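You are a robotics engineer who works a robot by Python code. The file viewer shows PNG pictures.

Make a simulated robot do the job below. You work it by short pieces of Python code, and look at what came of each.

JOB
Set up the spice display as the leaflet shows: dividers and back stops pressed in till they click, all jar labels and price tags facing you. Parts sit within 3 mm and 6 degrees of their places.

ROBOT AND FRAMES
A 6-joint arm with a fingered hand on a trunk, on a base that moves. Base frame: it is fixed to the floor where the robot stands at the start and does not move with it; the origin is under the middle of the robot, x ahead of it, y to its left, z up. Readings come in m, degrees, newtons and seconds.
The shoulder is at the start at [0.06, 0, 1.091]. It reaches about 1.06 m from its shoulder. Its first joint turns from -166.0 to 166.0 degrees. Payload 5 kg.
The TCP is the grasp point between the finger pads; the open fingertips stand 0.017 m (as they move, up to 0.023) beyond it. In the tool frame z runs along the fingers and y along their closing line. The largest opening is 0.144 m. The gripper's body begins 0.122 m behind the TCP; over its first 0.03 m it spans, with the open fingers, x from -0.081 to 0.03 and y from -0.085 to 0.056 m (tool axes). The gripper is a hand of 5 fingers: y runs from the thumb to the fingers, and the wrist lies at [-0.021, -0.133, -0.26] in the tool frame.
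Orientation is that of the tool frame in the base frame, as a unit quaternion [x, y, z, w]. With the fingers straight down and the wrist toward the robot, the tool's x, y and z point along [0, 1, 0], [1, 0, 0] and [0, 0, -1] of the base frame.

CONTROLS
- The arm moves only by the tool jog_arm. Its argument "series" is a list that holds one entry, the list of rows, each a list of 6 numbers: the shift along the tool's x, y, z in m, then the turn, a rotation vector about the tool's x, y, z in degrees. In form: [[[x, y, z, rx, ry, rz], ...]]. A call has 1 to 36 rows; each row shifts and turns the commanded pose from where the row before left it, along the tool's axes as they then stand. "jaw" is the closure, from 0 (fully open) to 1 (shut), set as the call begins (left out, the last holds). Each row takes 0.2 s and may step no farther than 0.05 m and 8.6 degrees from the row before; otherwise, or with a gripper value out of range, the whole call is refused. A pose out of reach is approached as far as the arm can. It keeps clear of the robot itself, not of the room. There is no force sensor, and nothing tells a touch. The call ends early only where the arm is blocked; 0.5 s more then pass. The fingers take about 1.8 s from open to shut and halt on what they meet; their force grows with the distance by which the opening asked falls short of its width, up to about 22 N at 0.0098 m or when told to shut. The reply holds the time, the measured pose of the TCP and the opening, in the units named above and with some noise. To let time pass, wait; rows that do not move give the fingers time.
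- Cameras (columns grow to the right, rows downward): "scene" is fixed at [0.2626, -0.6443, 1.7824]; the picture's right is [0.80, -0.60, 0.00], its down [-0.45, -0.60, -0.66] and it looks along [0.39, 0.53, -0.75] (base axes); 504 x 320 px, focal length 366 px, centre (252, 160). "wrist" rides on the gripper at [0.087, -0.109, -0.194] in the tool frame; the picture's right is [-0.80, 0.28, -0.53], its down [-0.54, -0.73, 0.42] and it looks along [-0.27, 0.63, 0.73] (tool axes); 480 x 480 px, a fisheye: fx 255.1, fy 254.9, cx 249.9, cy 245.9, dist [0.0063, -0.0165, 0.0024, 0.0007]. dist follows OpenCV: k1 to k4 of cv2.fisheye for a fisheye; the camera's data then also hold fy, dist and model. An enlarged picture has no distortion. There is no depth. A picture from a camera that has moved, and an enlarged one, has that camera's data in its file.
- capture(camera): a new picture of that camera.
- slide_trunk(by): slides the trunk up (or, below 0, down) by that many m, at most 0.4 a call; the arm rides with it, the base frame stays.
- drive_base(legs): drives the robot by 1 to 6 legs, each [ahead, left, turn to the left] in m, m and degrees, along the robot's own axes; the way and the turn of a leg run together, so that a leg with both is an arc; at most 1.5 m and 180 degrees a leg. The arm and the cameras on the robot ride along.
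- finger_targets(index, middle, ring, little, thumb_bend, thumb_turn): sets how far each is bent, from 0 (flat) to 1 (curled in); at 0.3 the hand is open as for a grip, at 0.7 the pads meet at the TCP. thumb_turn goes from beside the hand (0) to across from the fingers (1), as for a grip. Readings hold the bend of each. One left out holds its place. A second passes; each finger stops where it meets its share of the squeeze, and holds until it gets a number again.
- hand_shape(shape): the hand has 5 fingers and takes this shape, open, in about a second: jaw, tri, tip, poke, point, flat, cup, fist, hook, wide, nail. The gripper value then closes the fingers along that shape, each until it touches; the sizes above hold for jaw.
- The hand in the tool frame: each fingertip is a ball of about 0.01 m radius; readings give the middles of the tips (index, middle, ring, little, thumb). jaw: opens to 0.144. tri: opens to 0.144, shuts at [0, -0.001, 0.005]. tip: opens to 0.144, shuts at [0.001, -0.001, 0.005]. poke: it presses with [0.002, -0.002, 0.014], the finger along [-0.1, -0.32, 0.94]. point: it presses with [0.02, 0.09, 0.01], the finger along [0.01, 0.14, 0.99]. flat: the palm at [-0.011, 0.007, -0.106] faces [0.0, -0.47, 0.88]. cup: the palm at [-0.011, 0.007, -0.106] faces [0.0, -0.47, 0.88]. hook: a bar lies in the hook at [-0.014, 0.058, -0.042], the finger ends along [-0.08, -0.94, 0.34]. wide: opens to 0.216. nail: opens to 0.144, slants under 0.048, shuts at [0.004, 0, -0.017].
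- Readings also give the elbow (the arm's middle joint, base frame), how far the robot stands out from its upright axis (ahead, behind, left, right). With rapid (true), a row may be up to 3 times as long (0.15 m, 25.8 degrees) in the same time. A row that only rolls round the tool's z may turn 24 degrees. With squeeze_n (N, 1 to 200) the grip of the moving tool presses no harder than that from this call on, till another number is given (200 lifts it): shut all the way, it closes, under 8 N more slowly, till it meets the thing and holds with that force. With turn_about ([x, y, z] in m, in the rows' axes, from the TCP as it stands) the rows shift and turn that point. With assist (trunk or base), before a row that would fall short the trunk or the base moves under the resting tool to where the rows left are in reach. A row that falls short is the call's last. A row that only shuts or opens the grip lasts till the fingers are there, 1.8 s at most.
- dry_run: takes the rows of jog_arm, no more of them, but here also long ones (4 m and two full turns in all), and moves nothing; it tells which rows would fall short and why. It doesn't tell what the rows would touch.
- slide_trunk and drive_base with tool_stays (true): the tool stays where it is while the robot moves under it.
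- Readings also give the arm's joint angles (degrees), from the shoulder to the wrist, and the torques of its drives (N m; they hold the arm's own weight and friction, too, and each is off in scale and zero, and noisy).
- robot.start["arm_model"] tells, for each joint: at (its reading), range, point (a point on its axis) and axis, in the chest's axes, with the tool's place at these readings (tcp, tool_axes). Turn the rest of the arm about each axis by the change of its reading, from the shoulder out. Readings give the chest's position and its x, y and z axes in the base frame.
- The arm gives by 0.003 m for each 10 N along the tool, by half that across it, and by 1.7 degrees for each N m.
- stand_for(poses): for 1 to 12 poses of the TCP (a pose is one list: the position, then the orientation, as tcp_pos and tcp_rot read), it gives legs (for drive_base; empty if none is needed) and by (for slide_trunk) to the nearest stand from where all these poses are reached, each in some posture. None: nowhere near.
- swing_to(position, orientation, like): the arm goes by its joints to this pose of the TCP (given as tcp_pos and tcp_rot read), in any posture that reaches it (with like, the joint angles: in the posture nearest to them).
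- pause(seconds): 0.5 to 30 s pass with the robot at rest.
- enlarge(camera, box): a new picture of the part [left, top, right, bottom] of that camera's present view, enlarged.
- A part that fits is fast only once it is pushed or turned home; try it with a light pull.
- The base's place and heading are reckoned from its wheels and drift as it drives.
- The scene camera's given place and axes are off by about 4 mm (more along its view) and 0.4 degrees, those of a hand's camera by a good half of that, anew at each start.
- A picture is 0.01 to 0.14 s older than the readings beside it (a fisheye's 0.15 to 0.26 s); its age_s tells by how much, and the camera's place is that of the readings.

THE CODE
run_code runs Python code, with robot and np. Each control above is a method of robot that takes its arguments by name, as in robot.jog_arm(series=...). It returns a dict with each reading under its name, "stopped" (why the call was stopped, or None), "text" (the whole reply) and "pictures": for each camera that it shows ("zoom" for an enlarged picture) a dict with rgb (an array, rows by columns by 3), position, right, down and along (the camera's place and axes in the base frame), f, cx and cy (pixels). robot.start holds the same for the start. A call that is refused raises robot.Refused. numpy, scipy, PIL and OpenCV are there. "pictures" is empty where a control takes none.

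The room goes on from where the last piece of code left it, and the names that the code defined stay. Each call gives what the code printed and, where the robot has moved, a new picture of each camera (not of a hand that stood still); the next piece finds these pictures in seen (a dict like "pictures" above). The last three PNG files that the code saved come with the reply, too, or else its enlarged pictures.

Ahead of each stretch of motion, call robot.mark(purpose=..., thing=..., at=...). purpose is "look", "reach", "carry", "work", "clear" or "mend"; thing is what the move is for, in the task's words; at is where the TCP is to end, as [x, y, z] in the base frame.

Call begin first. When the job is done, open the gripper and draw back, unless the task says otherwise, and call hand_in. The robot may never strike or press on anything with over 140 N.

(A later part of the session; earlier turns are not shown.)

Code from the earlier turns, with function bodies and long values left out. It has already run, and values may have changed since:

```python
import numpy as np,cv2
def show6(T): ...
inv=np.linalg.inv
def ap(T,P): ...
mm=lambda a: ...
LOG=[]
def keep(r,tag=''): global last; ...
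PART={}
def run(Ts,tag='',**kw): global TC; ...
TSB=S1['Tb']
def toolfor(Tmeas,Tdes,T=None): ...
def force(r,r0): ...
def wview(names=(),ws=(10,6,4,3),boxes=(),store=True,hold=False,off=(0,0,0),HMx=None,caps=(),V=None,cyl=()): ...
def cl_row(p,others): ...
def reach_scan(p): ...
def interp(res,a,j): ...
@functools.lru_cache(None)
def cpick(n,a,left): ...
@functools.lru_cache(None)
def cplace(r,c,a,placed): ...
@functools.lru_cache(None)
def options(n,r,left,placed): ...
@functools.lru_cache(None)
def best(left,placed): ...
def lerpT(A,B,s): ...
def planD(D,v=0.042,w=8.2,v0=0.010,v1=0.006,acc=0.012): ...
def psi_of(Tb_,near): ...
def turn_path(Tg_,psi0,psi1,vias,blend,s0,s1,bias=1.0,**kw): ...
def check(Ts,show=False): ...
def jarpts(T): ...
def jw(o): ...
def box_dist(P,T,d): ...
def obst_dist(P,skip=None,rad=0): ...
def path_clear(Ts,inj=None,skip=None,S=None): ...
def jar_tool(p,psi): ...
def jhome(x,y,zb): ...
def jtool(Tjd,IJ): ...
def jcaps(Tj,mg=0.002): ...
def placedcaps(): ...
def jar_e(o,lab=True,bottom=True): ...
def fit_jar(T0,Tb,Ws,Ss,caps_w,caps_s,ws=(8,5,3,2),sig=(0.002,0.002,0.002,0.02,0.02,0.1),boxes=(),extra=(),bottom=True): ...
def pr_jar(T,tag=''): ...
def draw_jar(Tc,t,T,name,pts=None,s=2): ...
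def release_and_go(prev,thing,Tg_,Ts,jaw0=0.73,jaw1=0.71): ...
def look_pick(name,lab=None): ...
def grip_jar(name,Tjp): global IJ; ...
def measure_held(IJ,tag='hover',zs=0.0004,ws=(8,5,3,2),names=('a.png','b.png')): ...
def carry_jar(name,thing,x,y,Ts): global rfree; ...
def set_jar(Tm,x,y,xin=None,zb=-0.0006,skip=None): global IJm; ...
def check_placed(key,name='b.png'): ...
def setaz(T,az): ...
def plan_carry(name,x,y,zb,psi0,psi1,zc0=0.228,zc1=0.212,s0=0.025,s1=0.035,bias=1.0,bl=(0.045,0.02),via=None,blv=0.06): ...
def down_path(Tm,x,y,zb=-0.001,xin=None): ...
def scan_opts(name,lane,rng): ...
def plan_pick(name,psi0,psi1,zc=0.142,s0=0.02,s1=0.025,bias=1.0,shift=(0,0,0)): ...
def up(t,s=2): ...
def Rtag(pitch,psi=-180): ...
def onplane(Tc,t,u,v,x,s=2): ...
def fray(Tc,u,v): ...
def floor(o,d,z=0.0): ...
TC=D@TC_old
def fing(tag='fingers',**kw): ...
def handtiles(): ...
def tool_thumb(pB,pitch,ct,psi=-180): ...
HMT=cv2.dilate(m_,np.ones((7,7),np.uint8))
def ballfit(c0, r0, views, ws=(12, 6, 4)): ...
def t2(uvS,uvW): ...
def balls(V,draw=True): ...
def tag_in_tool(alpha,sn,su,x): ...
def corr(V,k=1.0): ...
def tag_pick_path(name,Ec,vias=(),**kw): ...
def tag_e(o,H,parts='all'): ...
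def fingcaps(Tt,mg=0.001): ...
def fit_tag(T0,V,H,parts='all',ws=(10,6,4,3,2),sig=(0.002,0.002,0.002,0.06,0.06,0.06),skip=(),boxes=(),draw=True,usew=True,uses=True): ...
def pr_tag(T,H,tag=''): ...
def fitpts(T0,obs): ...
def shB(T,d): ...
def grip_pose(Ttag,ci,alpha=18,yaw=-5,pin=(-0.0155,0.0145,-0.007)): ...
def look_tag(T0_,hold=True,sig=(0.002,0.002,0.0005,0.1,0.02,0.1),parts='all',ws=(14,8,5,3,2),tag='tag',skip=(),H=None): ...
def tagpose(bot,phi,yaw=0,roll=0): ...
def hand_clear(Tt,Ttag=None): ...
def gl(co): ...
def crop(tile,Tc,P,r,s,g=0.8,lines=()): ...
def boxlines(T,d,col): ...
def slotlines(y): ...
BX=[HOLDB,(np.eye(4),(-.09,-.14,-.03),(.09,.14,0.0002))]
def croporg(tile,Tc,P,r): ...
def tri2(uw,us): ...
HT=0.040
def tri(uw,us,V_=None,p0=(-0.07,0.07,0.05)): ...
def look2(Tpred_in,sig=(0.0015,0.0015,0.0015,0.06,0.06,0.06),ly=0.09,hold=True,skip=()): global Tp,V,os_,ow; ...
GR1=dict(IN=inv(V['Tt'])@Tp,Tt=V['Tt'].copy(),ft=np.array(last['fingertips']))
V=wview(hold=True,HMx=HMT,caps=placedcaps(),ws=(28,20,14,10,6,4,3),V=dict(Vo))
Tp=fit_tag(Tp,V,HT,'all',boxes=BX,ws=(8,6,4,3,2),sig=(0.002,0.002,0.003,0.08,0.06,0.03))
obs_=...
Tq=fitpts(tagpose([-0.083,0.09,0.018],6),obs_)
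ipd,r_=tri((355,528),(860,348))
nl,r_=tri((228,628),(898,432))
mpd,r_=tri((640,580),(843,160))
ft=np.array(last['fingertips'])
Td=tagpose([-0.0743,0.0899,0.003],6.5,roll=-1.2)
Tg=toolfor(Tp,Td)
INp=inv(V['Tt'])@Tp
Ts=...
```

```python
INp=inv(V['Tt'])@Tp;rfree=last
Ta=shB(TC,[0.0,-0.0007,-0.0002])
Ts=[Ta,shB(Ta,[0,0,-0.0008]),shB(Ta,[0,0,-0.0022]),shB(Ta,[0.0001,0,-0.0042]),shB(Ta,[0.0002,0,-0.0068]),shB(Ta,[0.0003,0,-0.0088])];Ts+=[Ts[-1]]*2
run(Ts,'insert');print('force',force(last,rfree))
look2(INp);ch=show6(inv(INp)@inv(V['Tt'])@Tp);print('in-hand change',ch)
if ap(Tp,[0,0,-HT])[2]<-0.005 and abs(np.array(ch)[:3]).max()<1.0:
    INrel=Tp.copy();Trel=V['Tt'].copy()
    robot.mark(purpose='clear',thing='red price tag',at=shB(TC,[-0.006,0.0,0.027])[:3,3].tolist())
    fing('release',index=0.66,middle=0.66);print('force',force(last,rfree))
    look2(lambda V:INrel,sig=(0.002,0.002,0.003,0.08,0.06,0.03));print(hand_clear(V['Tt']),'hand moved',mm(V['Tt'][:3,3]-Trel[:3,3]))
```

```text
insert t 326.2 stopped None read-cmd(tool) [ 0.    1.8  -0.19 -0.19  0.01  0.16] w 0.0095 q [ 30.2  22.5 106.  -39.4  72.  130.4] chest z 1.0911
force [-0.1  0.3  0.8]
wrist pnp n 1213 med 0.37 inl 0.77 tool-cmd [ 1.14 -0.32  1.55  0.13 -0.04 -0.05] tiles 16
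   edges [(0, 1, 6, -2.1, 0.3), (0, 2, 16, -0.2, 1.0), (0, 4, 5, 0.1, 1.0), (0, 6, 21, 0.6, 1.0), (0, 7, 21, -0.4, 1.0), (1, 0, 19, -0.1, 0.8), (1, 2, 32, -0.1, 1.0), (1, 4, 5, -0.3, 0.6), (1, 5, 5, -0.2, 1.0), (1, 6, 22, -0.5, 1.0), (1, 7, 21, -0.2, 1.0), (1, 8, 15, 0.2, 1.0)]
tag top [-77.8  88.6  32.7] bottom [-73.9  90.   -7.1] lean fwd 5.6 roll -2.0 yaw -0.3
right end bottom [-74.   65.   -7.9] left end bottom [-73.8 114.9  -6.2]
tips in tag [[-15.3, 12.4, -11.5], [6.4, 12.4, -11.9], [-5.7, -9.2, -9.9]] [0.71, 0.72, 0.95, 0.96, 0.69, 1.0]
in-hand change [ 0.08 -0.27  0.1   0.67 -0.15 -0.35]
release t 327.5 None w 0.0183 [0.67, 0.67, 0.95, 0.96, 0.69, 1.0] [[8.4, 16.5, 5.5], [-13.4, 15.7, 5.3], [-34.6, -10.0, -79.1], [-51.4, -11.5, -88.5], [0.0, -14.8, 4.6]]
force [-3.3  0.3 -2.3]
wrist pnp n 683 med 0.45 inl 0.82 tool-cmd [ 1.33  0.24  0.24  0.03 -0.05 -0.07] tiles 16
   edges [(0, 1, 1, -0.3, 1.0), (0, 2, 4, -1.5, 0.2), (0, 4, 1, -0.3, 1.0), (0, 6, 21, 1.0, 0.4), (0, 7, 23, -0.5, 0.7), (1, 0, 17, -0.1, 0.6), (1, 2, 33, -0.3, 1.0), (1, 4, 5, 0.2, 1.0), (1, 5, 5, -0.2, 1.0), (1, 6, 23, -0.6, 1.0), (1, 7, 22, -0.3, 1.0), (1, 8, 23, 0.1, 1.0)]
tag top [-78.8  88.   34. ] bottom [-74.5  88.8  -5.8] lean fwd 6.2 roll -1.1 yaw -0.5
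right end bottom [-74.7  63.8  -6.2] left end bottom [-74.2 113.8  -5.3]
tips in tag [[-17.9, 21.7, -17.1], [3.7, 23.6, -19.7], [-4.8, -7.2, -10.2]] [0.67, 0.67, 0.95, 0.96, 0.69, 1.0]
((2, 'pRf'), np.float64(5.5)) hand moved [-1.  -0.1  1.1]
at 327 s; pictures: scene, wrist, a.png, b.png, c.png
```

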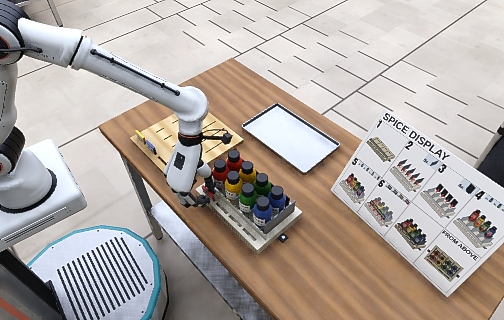

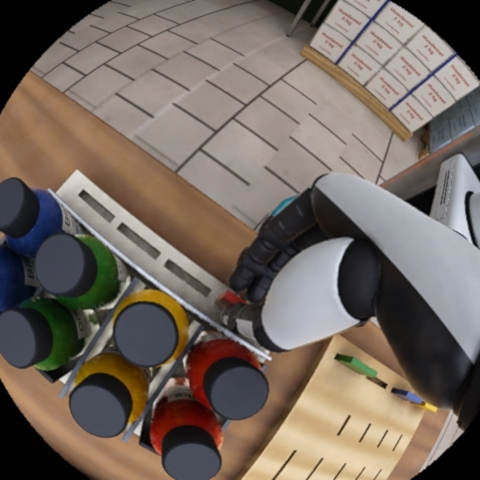

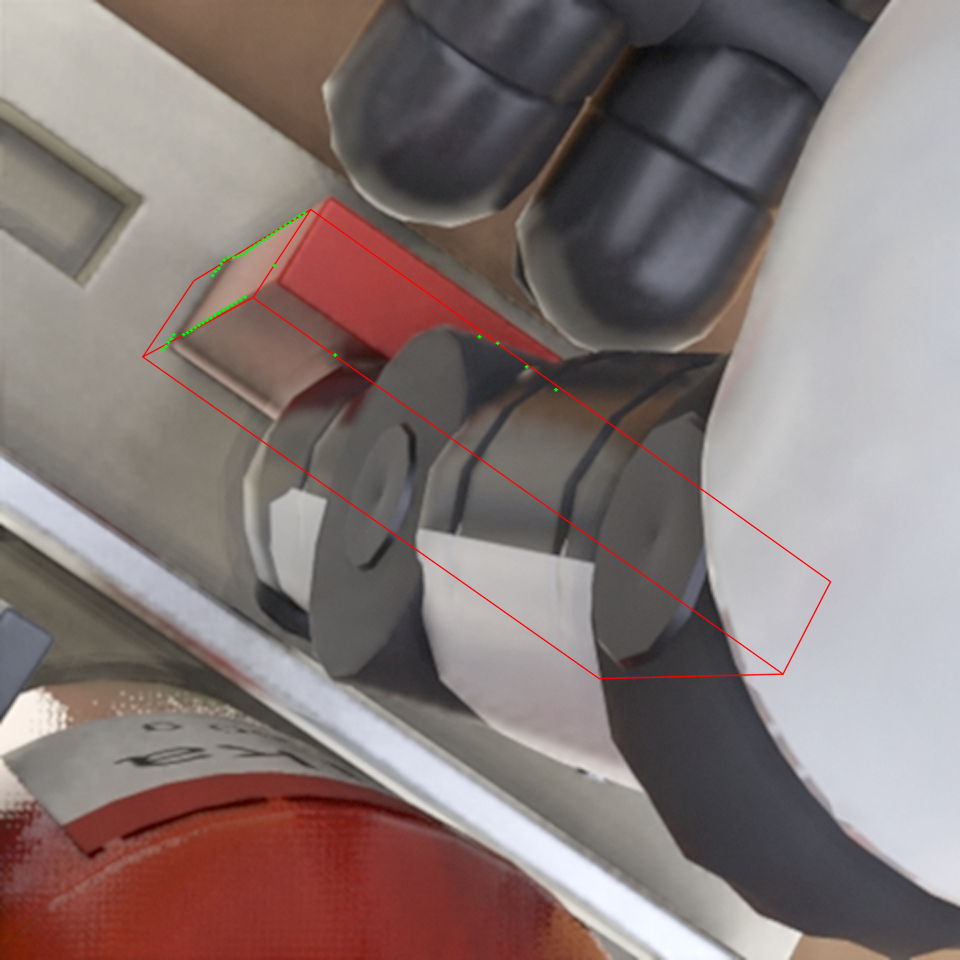

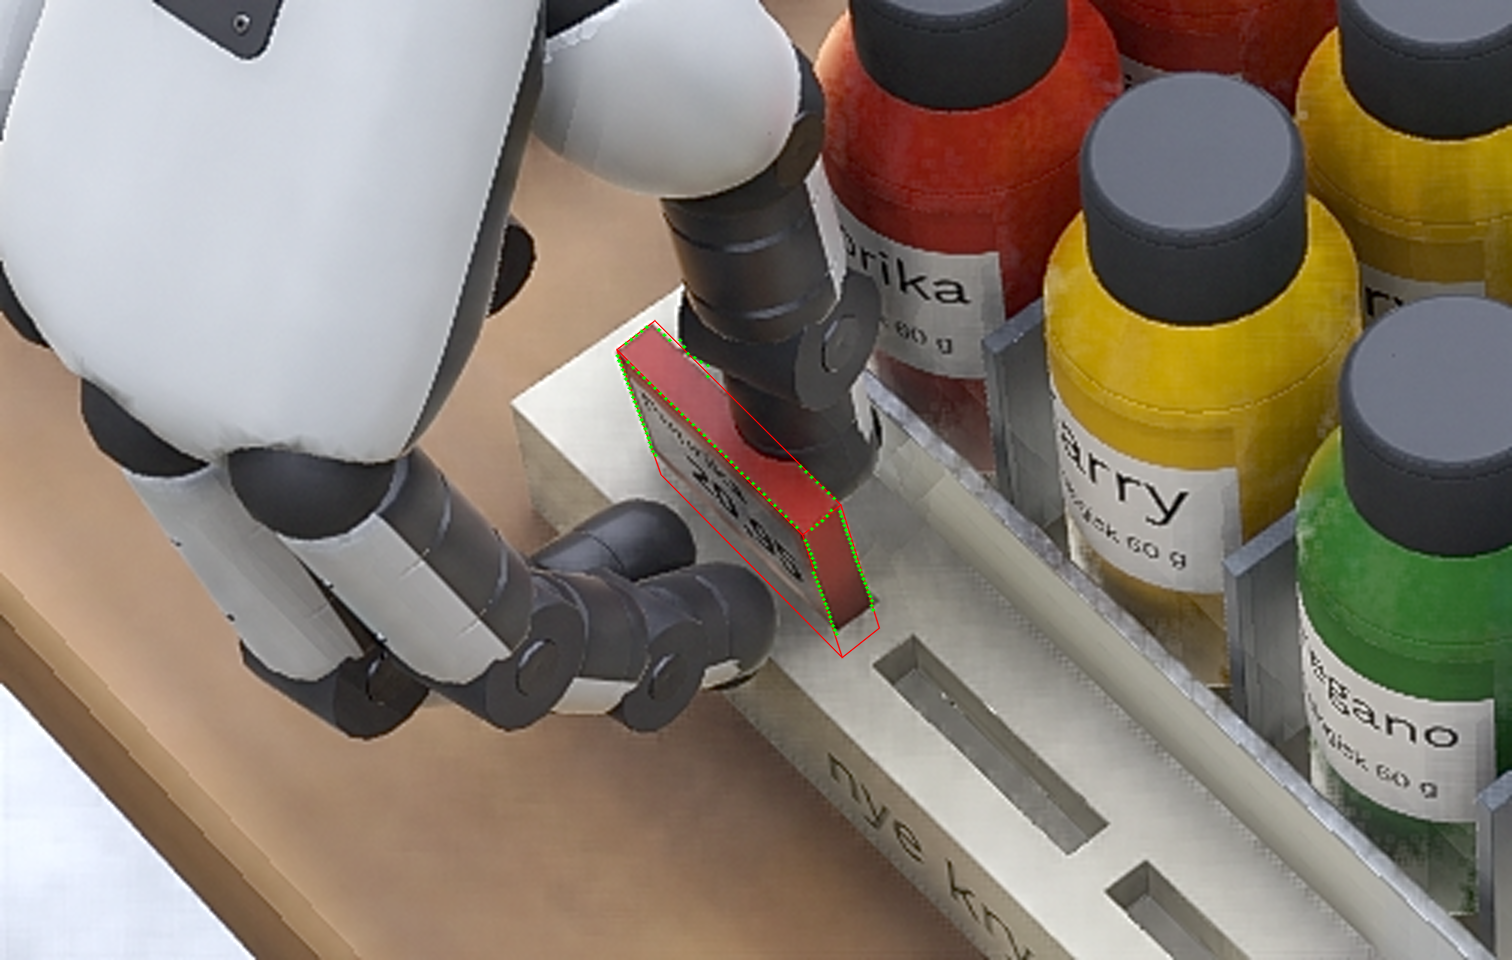

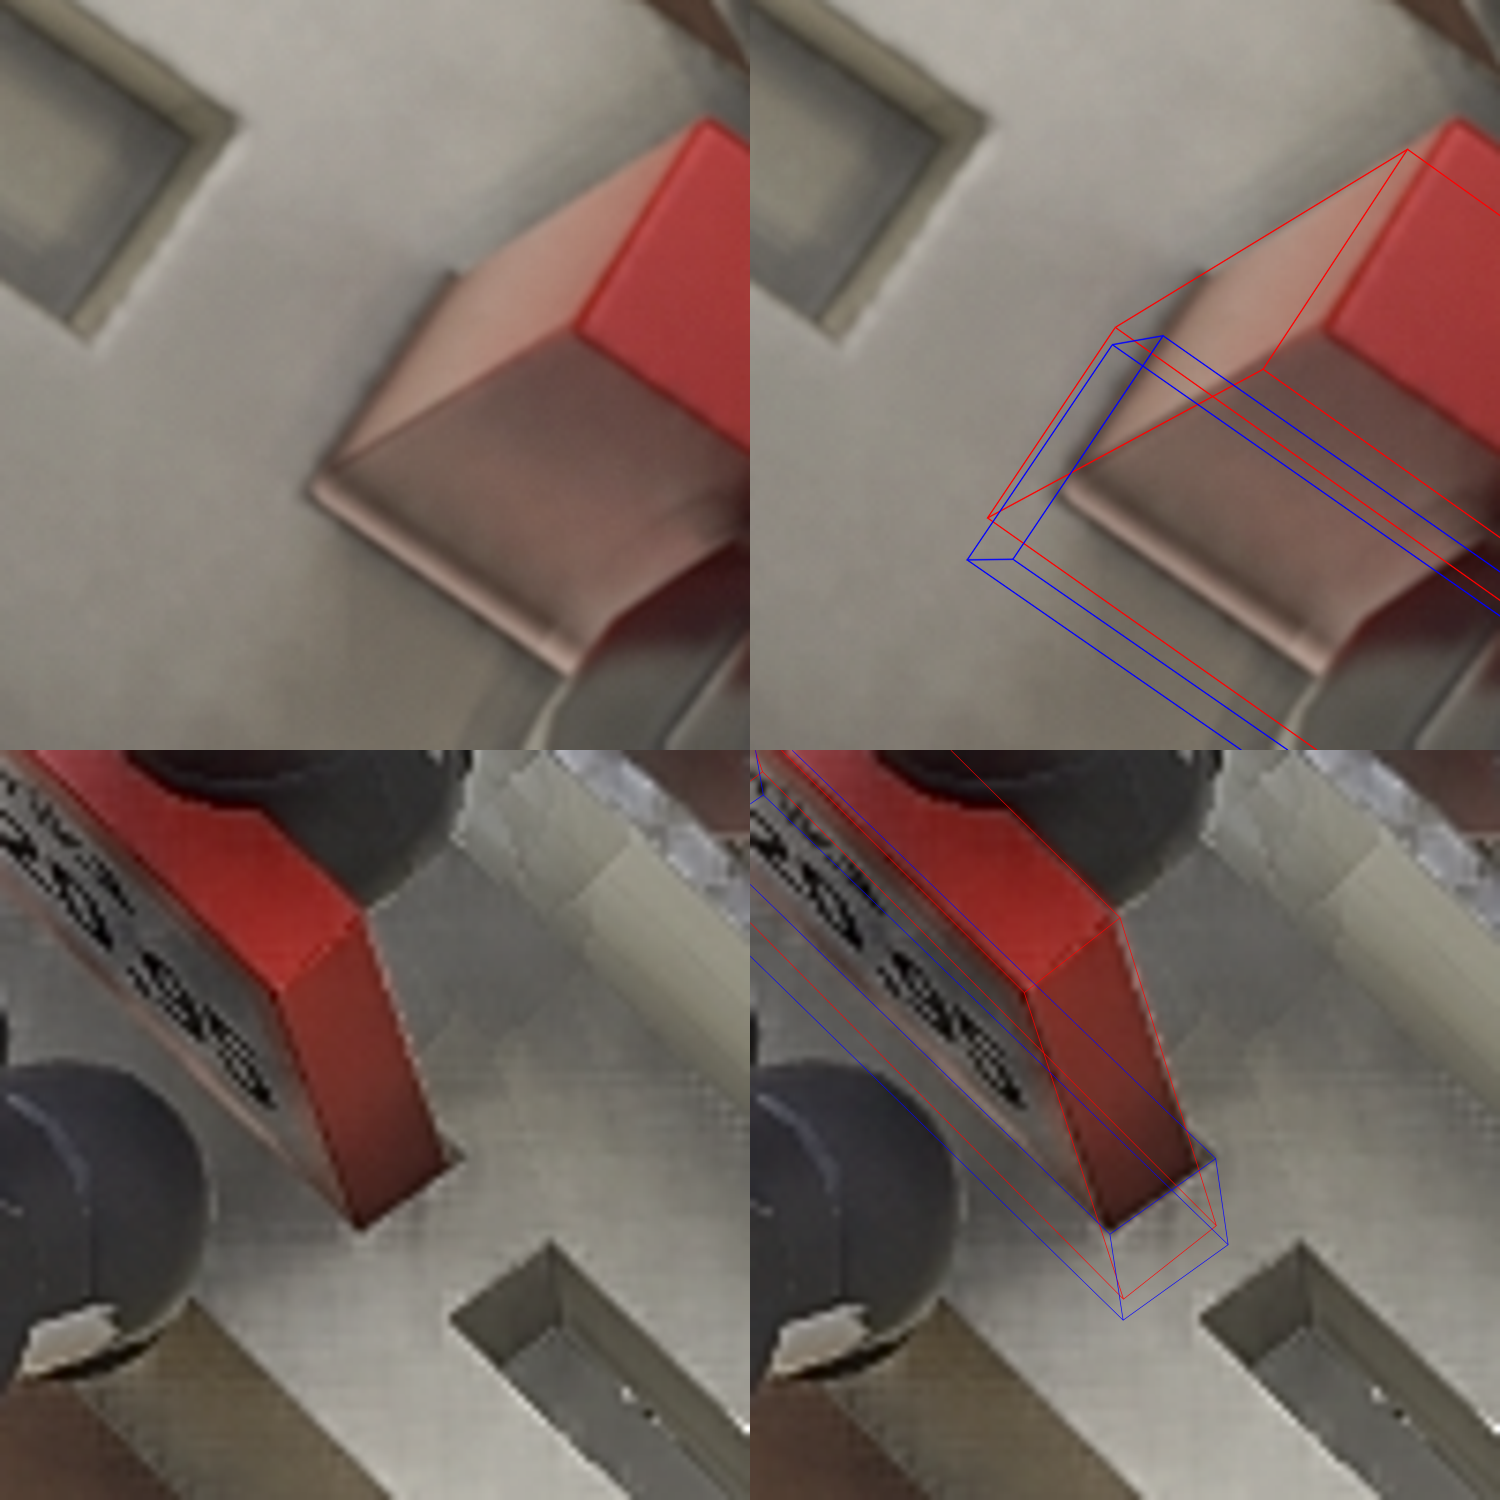

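```python
def rewide():
    global V,Tp
    V=wview(hold=True,HMx=HMT,caps=placedcaps(),ws=(28,20,14,10,6,4,3),V=dict(V))
    V.pop('Wg');V.pop('Sg')
    Tp=fit_tag(Tp,V,HT,'all',boxes=BX,ws=(14,8,6,4,3,2),sig=(0.002,0.002,0.003,0.08,0.06,0.03));pr_tag(Tp,HT,'tag')
    print('tips in tag',mm(ap(inv(Tp)@V['Tt'],np.array(last['fingertips'])[[0,1,4]])).tolist(),last['bend']);print(hand_clear(V['Tt']))
rewide();print('hand moved (B)',mm(V['Tt'][:3,3]-Trel[:3,3]))
for tg,r in LOG[-32:]:
    f_=np.array(r['fingertips'])*1000
    print(str(tg)[:22].ljust(22),r['t'],r['width'],r['bend'][:2],r['bend'][4],f_[0].round(1),f_[1].round(1),f_[4].round(1))
```

```text
wrist pnp n 1141 med 0.34 inl 0.79 tool-cmd [ 1.59 -1.96  1.35  0.19 -0.01 -0.1 ] tiles 16
   edges [(0, 1, 7, -1.8, 0.0), (0, 2, 15, -0.2, 0.8), (0, 4, 5, 0.0, 1.0), (0, 6, 22, 0.4, 1.0), (0, 7, 22, -0.6, 0.9), (1, 0, 19, -0.1, 0.7), (1, 2, 32, -0.3, 1.0), (1, 4, 5, 0.3, 0.8), (1, 5, 5, -0.5, 1.0), (1, 6, 22, -0.6, 1.0), (1, 7, 22, -0.3, 1.0), (1, 8, 23, 0.1, 1.0)]
tag top [-78.4  88.8  32.9] bottom [-73.8  90.   -6.8] lean fwd 6.6 roll -1.7 yaw -0.4
tips in tag [[-18.8, 19.6, -16.2], [2.7, 21.5, -19.1], [-5.7, -9.3, -9.5]] [0.67, 0.67, 0.95, 0.96, 0.69, 1.0]
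((-1, 'pRf'), np.float64(3.1))
hand moved (B) [ 1.5 -0.2  0.8]
close                  266.0 0.0253 [0.63, 0.64] 0.62 [13.2 22.5  6.4] [-13.   20.4   4.8] [  0.1 -26.5   3.6]
carry                  271.8 0.0247 [0.63, 0.65] 0.62 [12.2 21.6  6. ] [-13.5  20.1   4.6] [ -0.4 -24.9   4.1]
down                   274.1 0.0247 [0.63, 0.65] 0.62 [12.2 21.6  6. ] [-13.5  20.1   4.6] [ -0.4 -24.9   4.1]
open                   275.6 0.0405 [0.59, 0.59] 0.59 [11.3 30.1  4.8] [-11.9  30.8   5.4] [ -0.5 -30.9   3.2]
reach                  280.7 0.0405 [0.59, 0.59] 0.59 [11.3 30.1  4.8] [-11.9  30.8   5.4] [ -0.5 -30.9   3.2]
close                  282.2 0.0294 [0.62, 0.63] 0.62 [11.7 24.   5.1] [-13.   23.1   4.9] [  0.  -23.9   3.8]
carry                  287.4 0.0265 [0.62, 0.63] 0.63 [11.7 24.   5.1] [-11.6  22.3   5.3] [  0.3 -22.5   4.3]
down                   289.5 0.0265 [0.62, 0.63] 0.63 [11.7 24.   5.1] [-11.6  22.3   5.3] [  0.3 -22.5   4.3]
open                   291.0 0.0399 [0.59, 0.59] 0.59 [11.9 30.3  5.8] [-11.3  30.1   5.2] [ -0.1 -31.8   4.2]
lift                   293.7 0.0399 [0.59, 0.59] 0.59 [11.9 30.3  5.8] [-11.3  30.1   5.2] [ -0.1 -31.8   4.2]
drive                  295.5 0.0399 [0.59, 0.59] 0.59 [11.9 30.3  5.8] [-11.3  30.1   5.2] [ -0.1 -31.8   4.2]
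fingers                296.8 0.0328 [0.66, 0.69] 0.6 [ 9.  17.6  4.8] [-15.9  13.6   3.5] [ -0.7 -28.7   3.6]
reach                  299.9 0.0151 [0.73, 0.73] 0.6 [ 7.2 -0.1 -0.1] [-14.7   1.6  -1.6] [  0.5 -29.    3.4]
fingers                300.8 0.021 [0.75, 0.75] 0.6 [ 6.8 -5.8 -4.5] [-13.3  -2.9  -7.1] [ -0.8 -38.3   5. ]
reach                  302.5 0.021 [0.75, 0.75] 0.6 [ 6.8 -5.8 -4.5] [-13.3  -2.9  -7.1] [ -0.8 -38.3   5. ]
fingers                303.8 0.0139 [0.75, 0.75] 0.68 [ 7.9 -6.6 -5.8] [-13.3  -2.9  -7.1] [  1.5 -31.9   6.2]
lift                   305.0 0.0137 [0.75, 0.75] 0.68 [ 7.9 -6.6 -5.8] [-13.3  -2.9  -7.1] [  1.5 -31.9   6.2]
fingers                306.3 0.0097 [0.75, 0.75] 0.64 [ 8.3 -5.  -3.3] [-13.6  -3.7  -7.3] [  2.2 -26.8   5.8]
upright                307.9 0.0104 [0.75, 0.75] 0.69 [ 6.7 -4.8 -3.3] [-13.8  -4.1  -9.1] [  0.2 -27.    6.9]
fingers                309.2 0.0243 [0.74, 0.74] 0.57 [ 7.5 -3.6 -3.5] [-14.   -0.5  -6.2] [  0.2 -41.3   5.1]
regrip                 310.8 0.0206 [0.74, 0.74] 0.58 [ 7.  -2.4 -3.4] [-13.6  -1.4  -5.4] [ -0.2 -36.2   5.8]
fingers                312.1 0.0097 [0.73, 0.74] 0.69 [ 7.8 -1.1 -1. ] [-14.2   1.   -4. ] [  1.4 -23.9   5.6]
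settle                 312.6 0.01 [0.73, 0.74] 0.69 [ 7.8 -1.1 -1. ] [-13.5  -0.3  -4.1] [  1.4 -23.9   5.6]
lift                   314.0 0.0101 [0.73, 0.74] 0.69 [ 8.2  0.2 -0.9] [-13.5  -0.3  -4.1] [ -0.4 -23.    6.1]
carry                  317.2 0.0082 [0.73, 0.74] 0.67 [ 8.2  0.2 -0.9] [-13.9  -1.3  -3.7] [ -0.4 -21.8   5.1]
align                  318.3 0.0082 [0.73, 0.74] 0.67 [ 8.2  0.2 -0.9] [-13.9  -1.3  -3.7] [ -0.4 -21.8   5.1]
insert                 320.2 0.0082 [0.73, 0.74] 0.67 [ 8.2  0.2 -0.9] [-13.9  -1.3  -3.7] [ -0.4 -21.8   5.1]
release                321.5 0.0142 [0.7, 0.72] 0.68 [7.9 9.5 5.9] [-13.9   5.    1.5] [  0.8 -19.1   5.6]
clear                  323.2 0.0094 [0.71, 0.72] 0.69 [7.1 6.  2.4] [-14.2   2.8   0.1] [  0.5 -16.5   5.3]
align                  324.5 0.0094 [0.71, 0.72] 0.69 [7.1 6.  2.4] [-14.2   2.8   0.1] [  0.5 -16.5   5.3]
insert                 326.2 0.0095 [0.71, 0.72] 0.69 [7.1 6.  2.4] [-14.2   2.8   0.1] [  0.5 -16.5   5.3]
release                327.5 0.0183 [0.67, 0.67] 0.69 [ 8.4 16.5  5.5] [-13.4  15.7   5.3] [  0.  -14.8   4.6]
at 327 s; pictures: a.png, b.png
```

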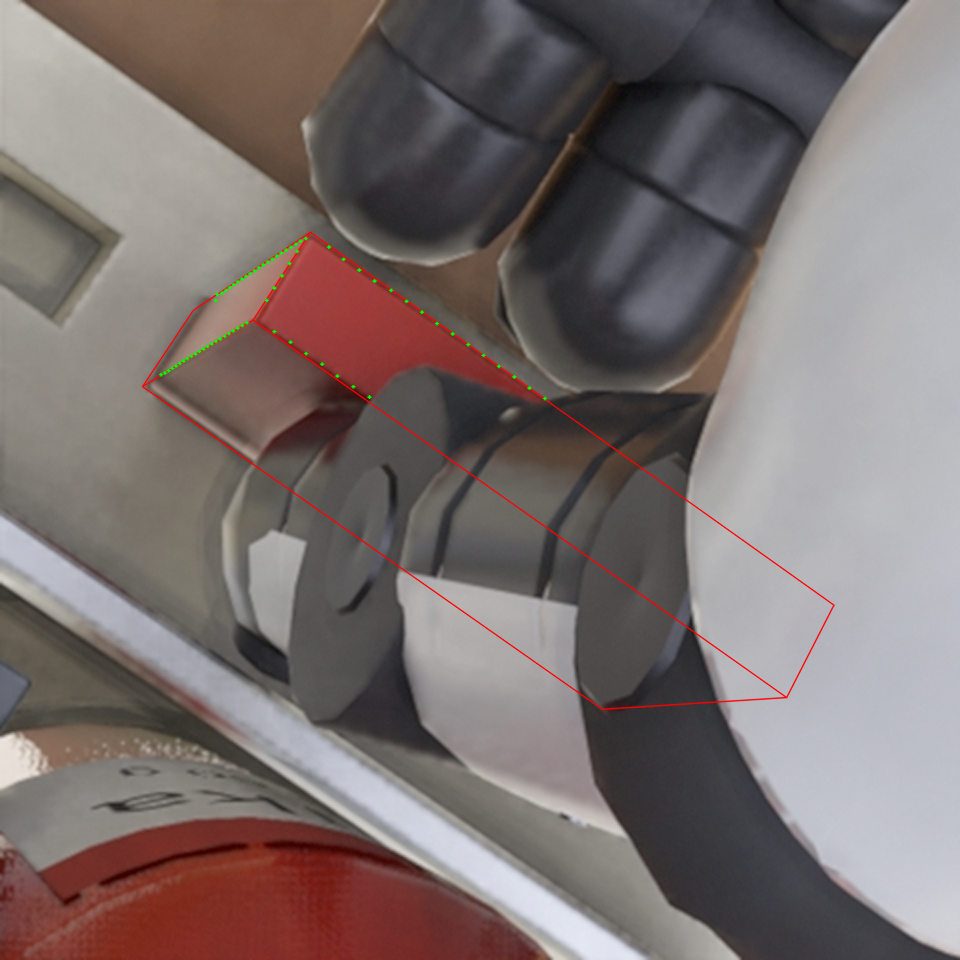

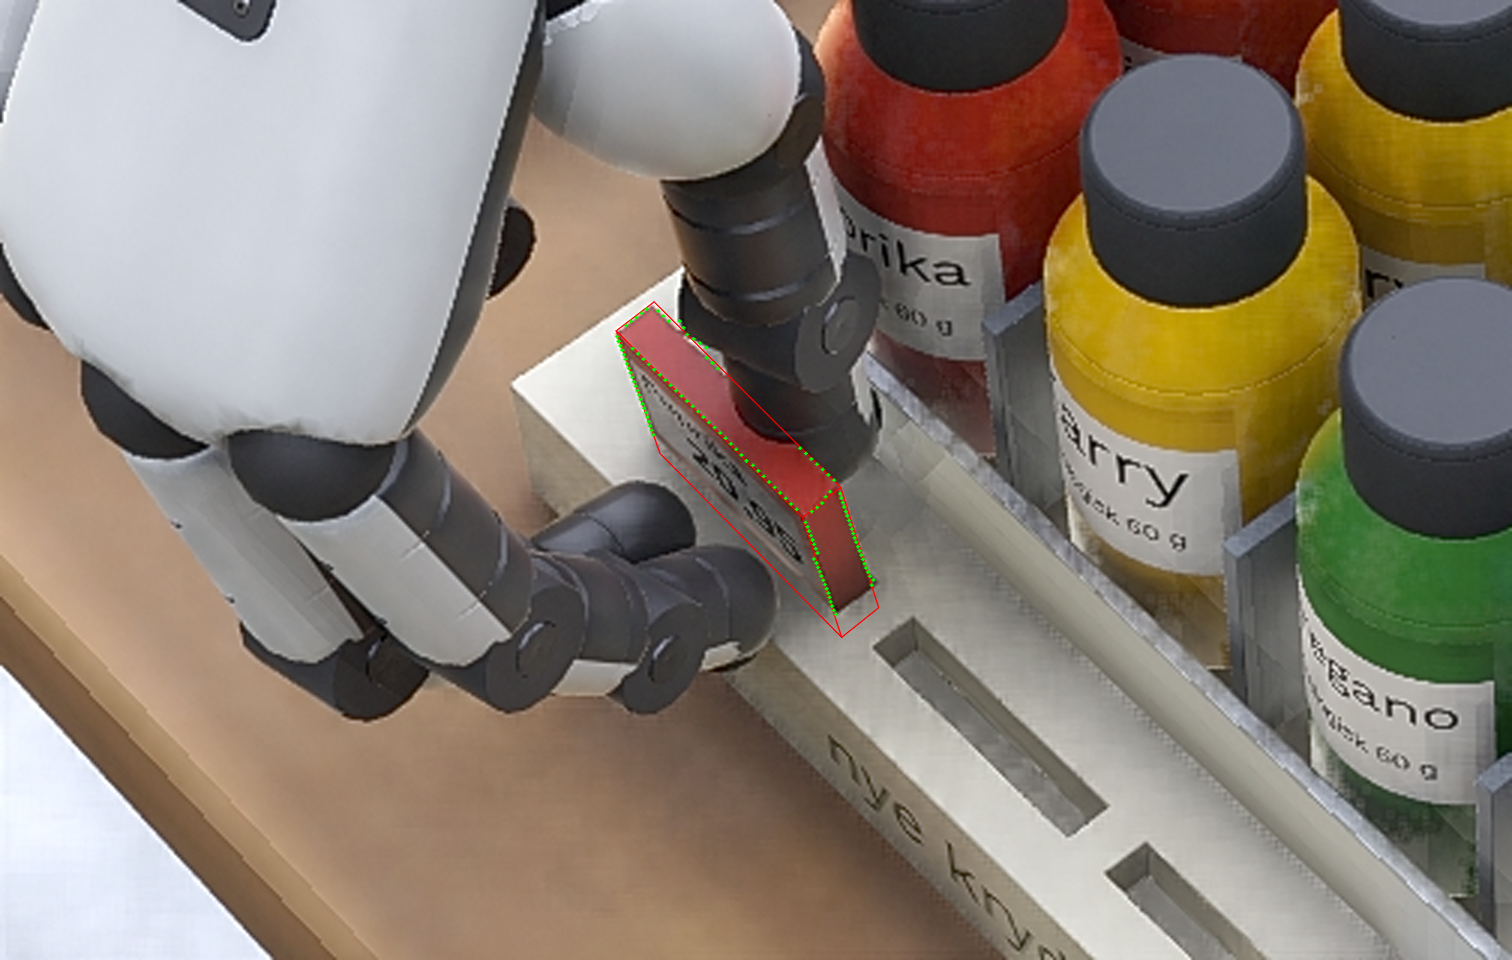

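```python
ipd,r_=tri((365,538),(833,330));print('IP disc',mm(ipd),r_)
Tr=TC.copy()
Ts=[shB(Tr,[0.0015,0,0.0003]),shB(Tr,[0.003,0,0.0008])];Ts+=[Ts[-1]]*2
run(Ts,'ease');print('force',force(last,rfree),mm(last['fingertips'][4]),last['bend'])
V=wview(hold=True,HMx=HMT,caps=placedcaps(),ws=(24,16,10,6,4,3))
Tp=fit_tag(Tp,V,HT,'all',boxes=BX,ws=(14,8,6,4,3,2),sig=(0.002,0.002,0.003,0.08,0.06,0.03));pr_tag(Tp,HT,'tag')
print('tips in tag',mm(ap(inv(Tp)@V['Tt'],np.array(last['fingertips'])[[0,1,4]])).tolist(),hand_clear(V['Tt']),'hand moved (B)',mm(V['Tt'][:3,3]-Trel[:3,3]))
```

```text
IP disc [-64.2  74.8  54.6] [ 0.4 -0.   1.2  0.3]
ease t 328.9 stopped None read-cmd(tool) [ 1.49  2.69 -0.94 -0.11 -0.03  0.34] w 0.0198 q [ 30.1  22.8 105.3 -39.4  72.5 130.2] chest z 1.091
force [1.7 0.9 0.9] [ -1.8 -16.8   3.1] [0.67, 0.67, 0.95, 0.96, 0.66, 1.0]
wrist pnp n 1066 med 0.38 inl 0.78 tool-cmd [ 1.91  0.16  1.24  0.04 -0.07  0.04] tiles 15
   edges [(0, 1, 8, -1.5, 0.0), (0, 2, 18, -0.2, 0.8), (0, 4, 5, 0.3, 1.0), (0, 6, 22, 0.4, 1.0), (0, 7, 22, -0.7, 0.9), (1, 0, 22, -0.4, 0.9), (1, 2, 33, -0.4, 0.9), (1, 4, 5, -0.7, 0.8), (1, 5, 5, -0.4, 1.0), (1, 6, 22, -0.5, 1.0), (1, 7, 22, -0.3, 1.0), (1, 8, 22, 0.1, 1.0)]
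tag top [-78.2  89.2  32.7] bottom [-73.7  89.9  -7. ] lean fwd 6.4 roll -1.0 yaw -0.4
tips in tag [[-19.6, 18.7, -16.1], [2.0, 20.5, -18.7], [-4.4, -11.6, -7.6]] ((-3, 'pRf'), np.float64(1.2)) hand moved (B) [ 2.5 -0.8  1. ]
at 329 s; pictures: scene, wrist, a.png, b.png
```

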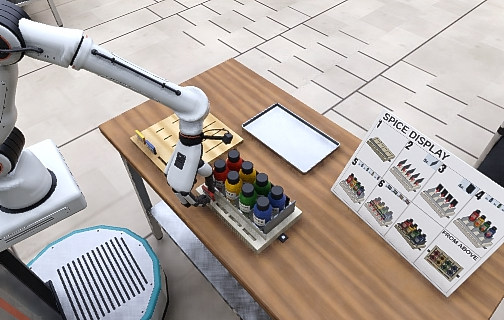

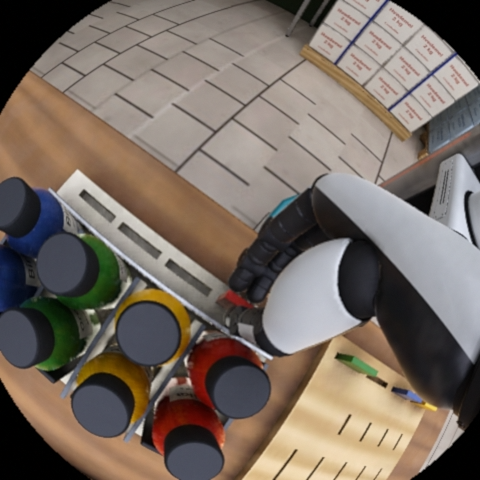

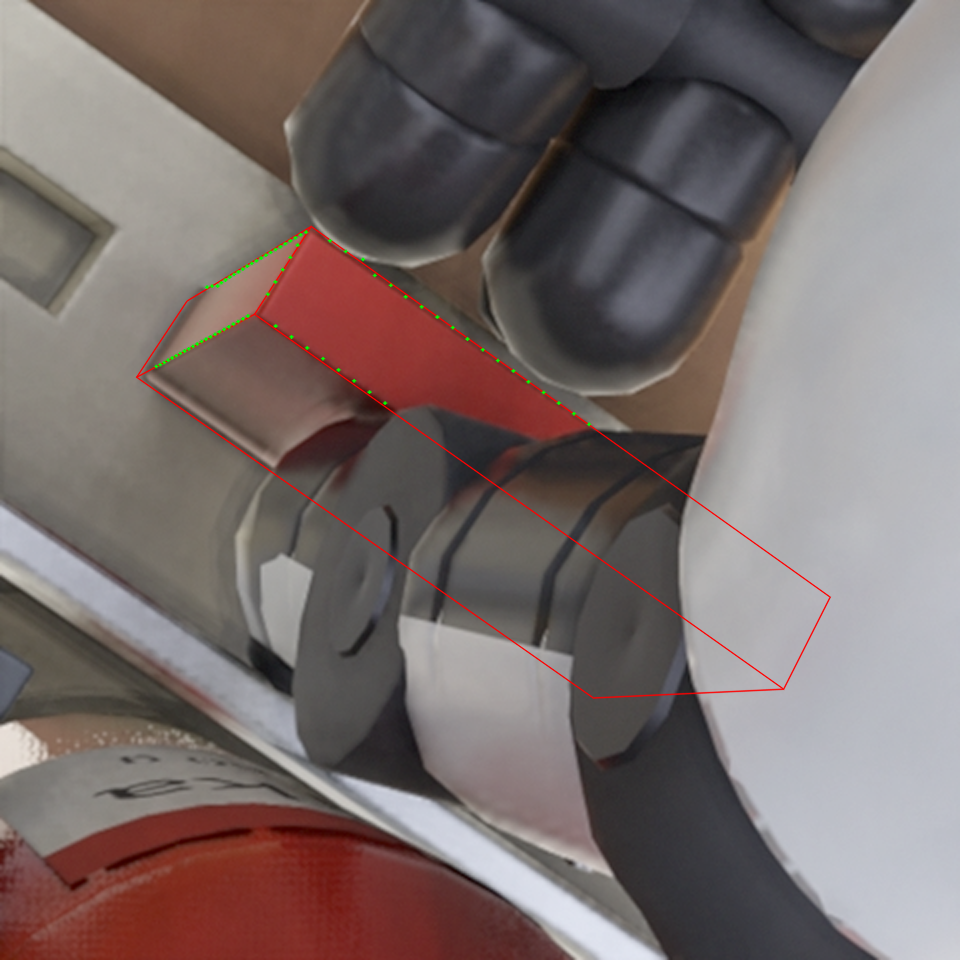

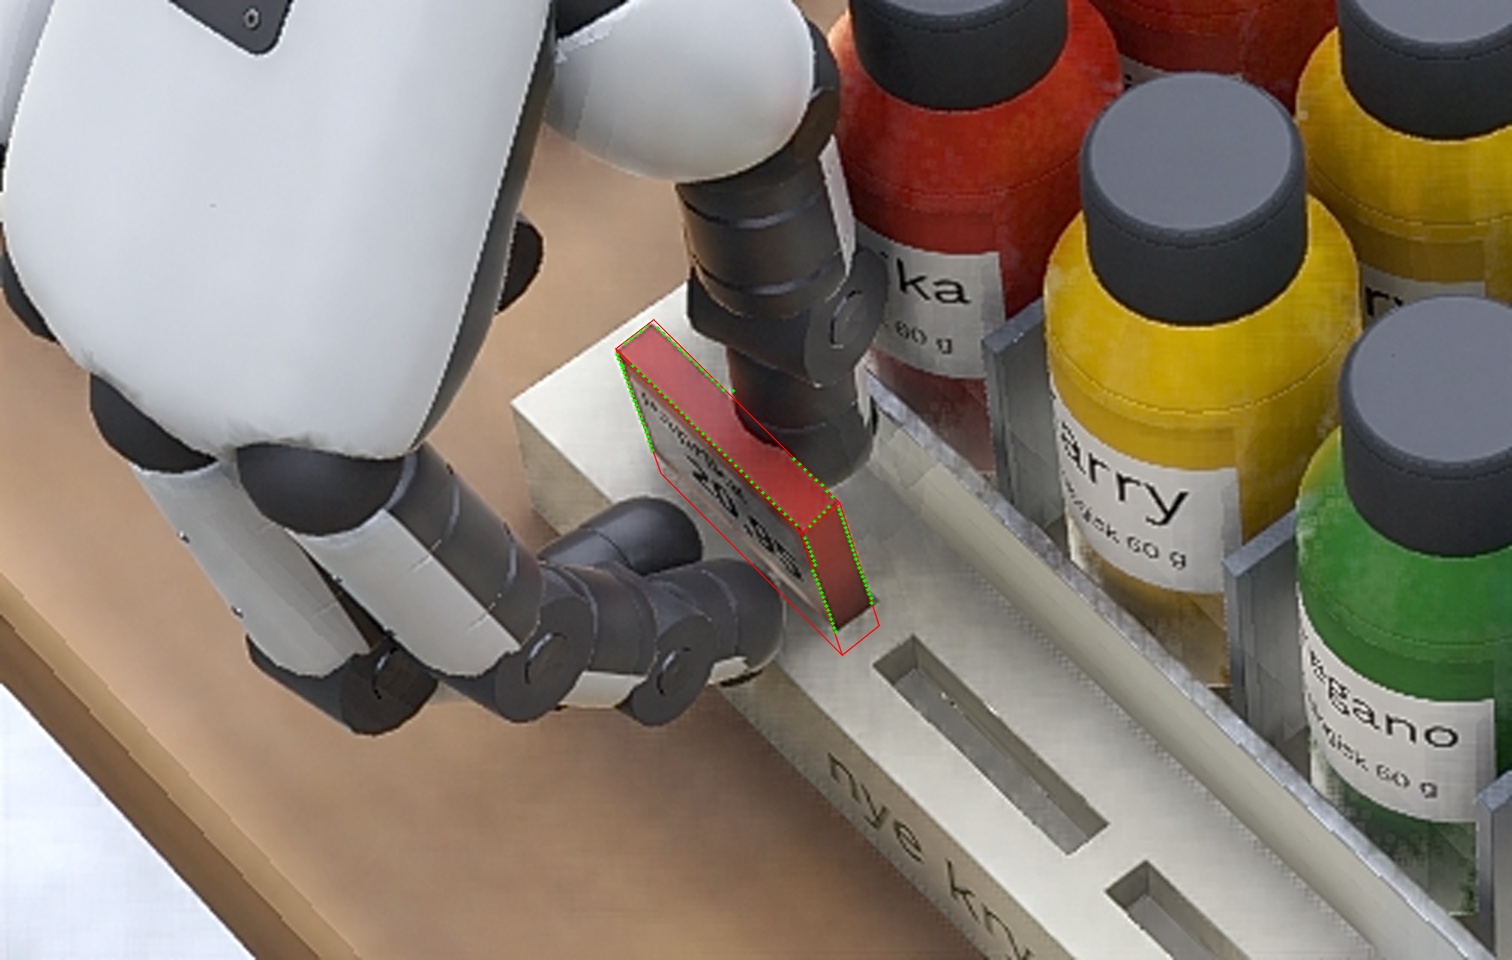

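```python
ipd,r_=tri((362,582),(850,322));print('IP disc',mm(ipd),r_,'thumb',mm(ap(V['Tt'],np.array(last['fingertips'])[4])))
Tr=TC.copy();Tprev=Tp.copy()
Ts=[shB(Tr,d_) for d_ in ([-0.0003,0,0.002],[-0.0007,0,0.007],[-0.002,0.001,0.014],[-0.006,0.002,0.020],[-0.011,0.003,0.022])];Ts+=[Ts[-1]]*2
run(Ts,'clear');print(mm(last['fingertips'][4]),last['bend'])
V=wview(hold=True,HMx=HMT,caps=placedcaps(),ws=(24,16,10,6,4,3))
Tp=fit_tag(tagpose([-0.074,0.09,-0.0085],3.5,roll=-0.5),V,HT,'all',boxes=BX,ws=(16,12,8,6,4,3,2),sig=(0.002,0.002,0.003,0.08,0.06,0.03));pr_tag(Tp,HT,'tag')
print('tips in tag',mm(ap(inv(Tp)@V['Tt'],np.array(last['fingertips'])[[0,1,4]])).tolist(),hand_clear(V['Tt']))
```

```text
IP disc [-60.7  75.8  57.9] [-0.2  0.  -0.6 -0.2] thumb [-65.9  84.8  26.4]
clear t 330.7 stopped None read-cmd(tool) [-0.5   1.64 -0.74 -0.1  -0.06  0.18] w 0.0181 q [ 30.5  19.5 106.6 -39.9  74.7 128.4] chest z 1.0911
[  0.8 -14.8   4.7] [0.66, 0.66, 0.95, 0.96, 0.67, 1.0]
wrist pnp n 1083 med 0.32 inl 0.78 tool-cmd [ 1.43 -0.48  1.16  0.14 -0.03 -0.01] tiles 13
   edges [(0, 1, 9, -0.1, 1.0), (0, 2, 6, -0.1, 1.0), (0, 4, 5, 2.1, 0.0), (0, 6, 18, -0.2, 0.6), (0, 7, 21, -0.1, 0.9), (1, 0, 10, 0.1, 1.0), (1, 2, 12, 2.8, 0.2), (1, 4, 5, -0.3, 1.0), (1, 5, 2, -0.4, 1.0), (1, 6, 21, -0.2, 1.0), (1, 7, 9, -0.2, 0.9), (1, 8, 21, -0.0, 1.0)]
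tag top [-73.7  90.   31.6] bottom [-73.5  90.1  -8.4] lean fwd 0.2 roll -0.1 yaw -0.6
tips in tag [[-16.2, 31.8, 4.8], [5.9, 35.1, 1.7], [-4.6, 3.7, 15.2]] ((9, 'pRf'), np.float64(21.8))
at 331 s; pictures: scene, wrist, a.png, b.png
```

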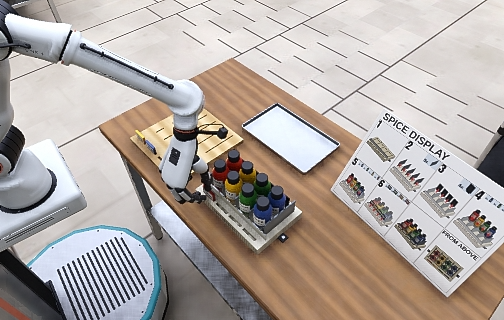

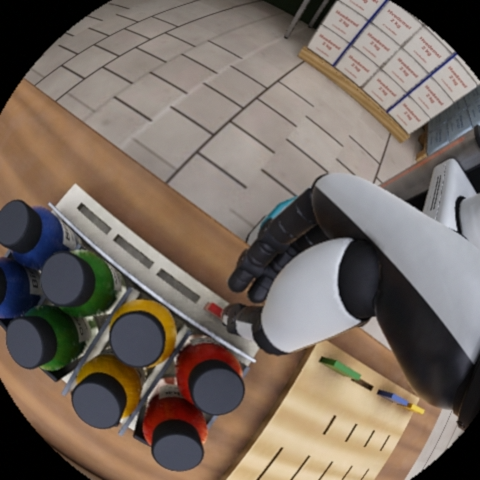

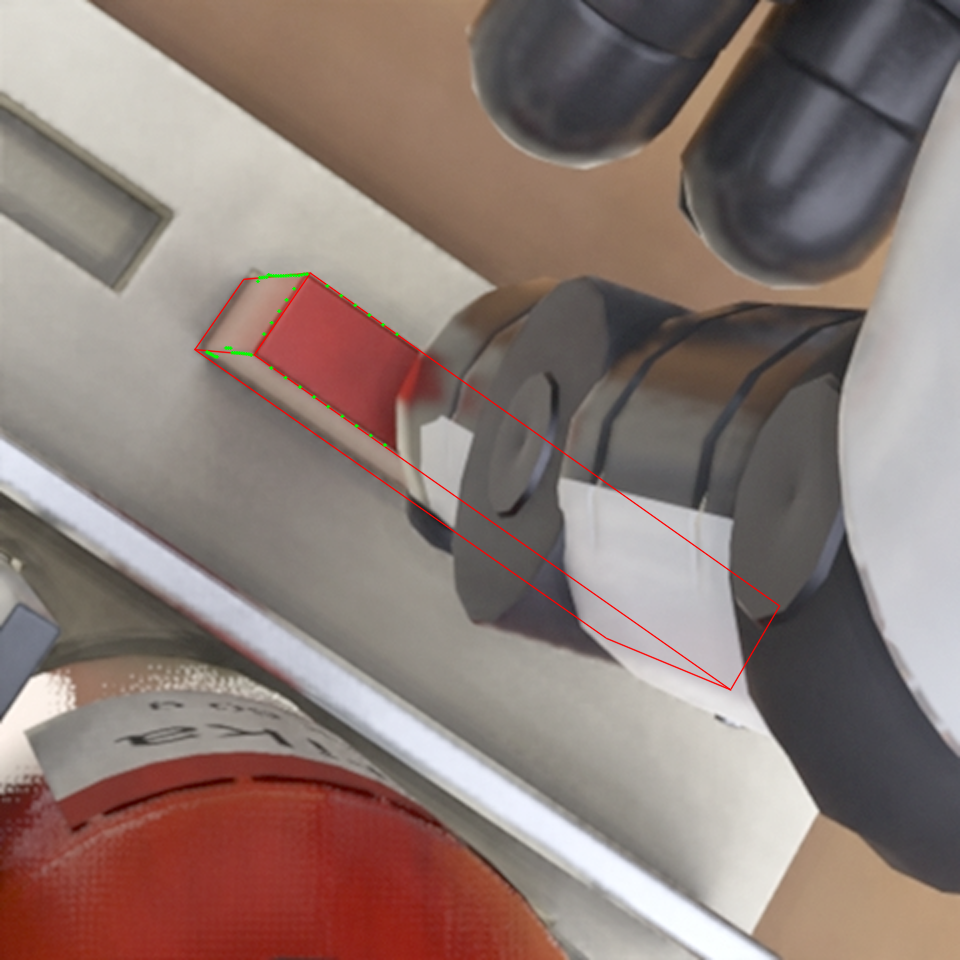

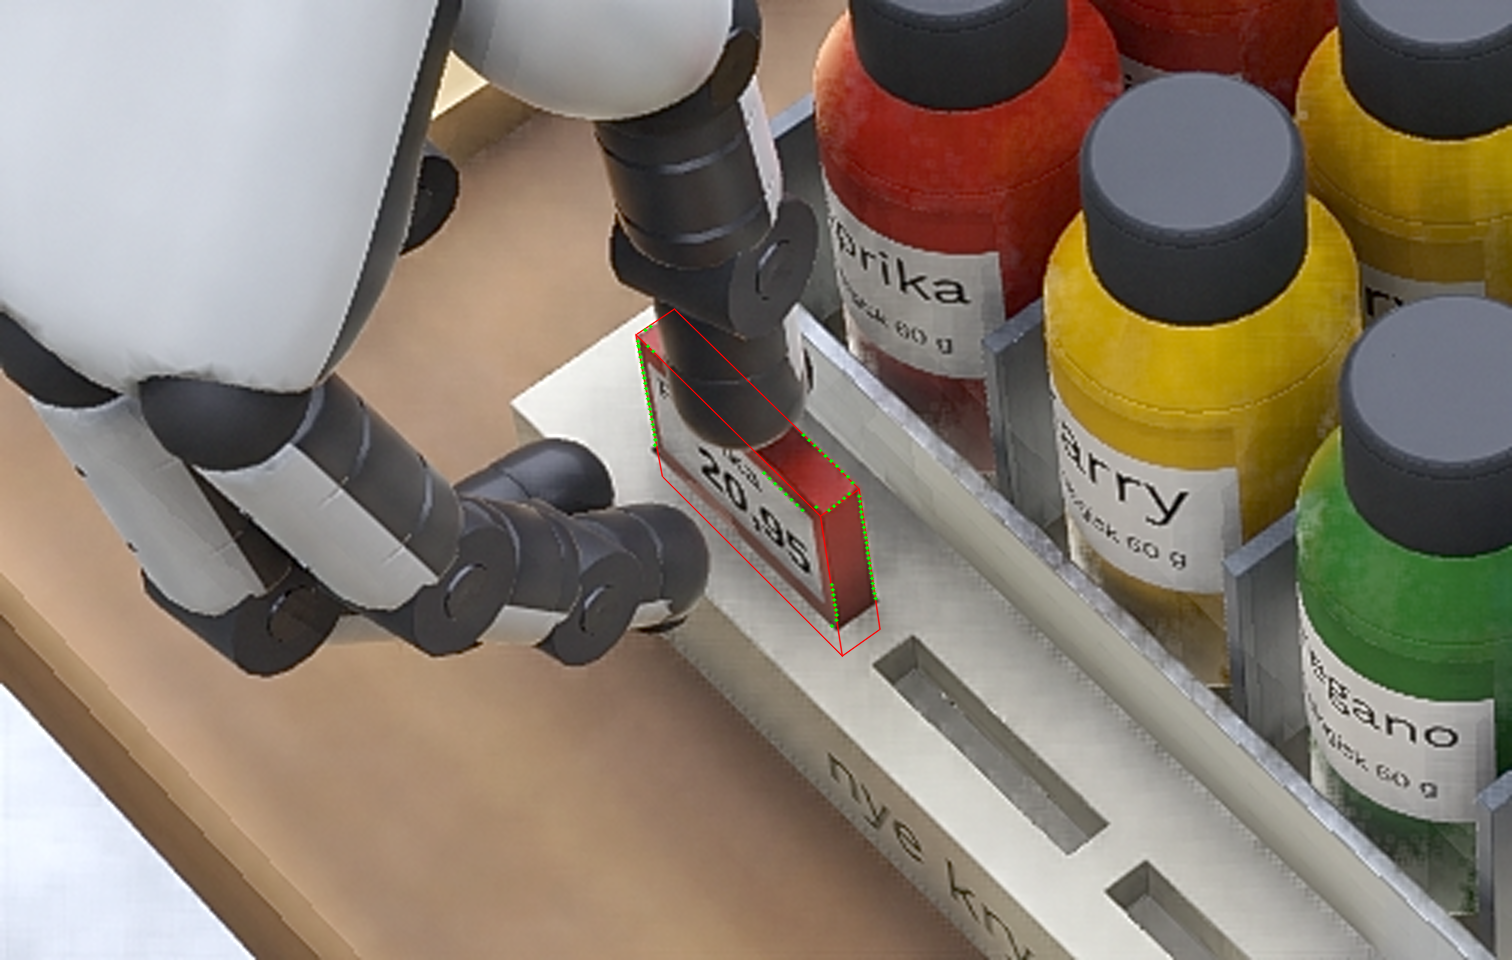

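```python
for n_,uw,us in [('top front',(312,274),(821,513)),('top back',(258,355),(858,488)),('next slot front-left',(174,214),(874,664)),('next slot back-left',(119,293),(913,634))]:
    p_,r_=tri(uw,us);print(n_,mm(p_),r_)
Tq=fit_tag(tagpose([-0.0736,0.0904,-0.010],0),V,HT,'all',boxes=BX,ws=(4,3,2),sig=(0.002,0.002,0.003,0.03,0.02,0.03));pr_tag(Tq,HT,'tag')
print({k:(mm(v[0][:3,3]),v[1]) for k,v in PART.items() if k[0] in 'tT'})
```

```text
top front [-77.9  65.1  32.3] [-0.1  0.  -0.3 -0. ]
top back [-70.1  65.2  31.8] [-0.   0.  -0.1 -0. ]
next slot front-left [-78.3  55.1   0.4] [-0.1  0.  -0.4 -0. ]
next slot back-left [-69.6  55.2   0.5] [ 0.  -0.   0.1  0. ]
   edges [(0, 1, 9, -0.1, 1.0), (0, 2, 6, -0.1, 1.0), (0, 4, 5, 2.2, 0.0), (0, 6, 17, -0.2, 0.6), (0, 7, 21, -0.1, 0.9), (1, 0, 10, 0.2, 1.0), (1, 2, 13, 2.9, 0.2), (1, 4, 5, -0.3, 1.0), (1, 5, 2, -0.4, 1.0), (1, 6, 21, -0.2, 1.0), (1, 7, 9, -0.2, 0.9), (1, 8, 21, -0.0, 1.0)]
tag top [-73.7  90.   31.6] bottom [-73.6  90.1  -8.4] lean fwd 0.2 roll -0.1 yaw -0.6
{'tY': (array([-94.9, 450. ,  17.5]), (0.05, 0.008, 0.04)), 'tB': (array([-94.9, 384. ,  17.5]), (0.05, 0.008, 0.04)), 'tG': (array([-94.9, 252. ,  17.5]), (0.05, 0.008, 0.04))}
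at 331 s; pictures: a.png, b.png
```

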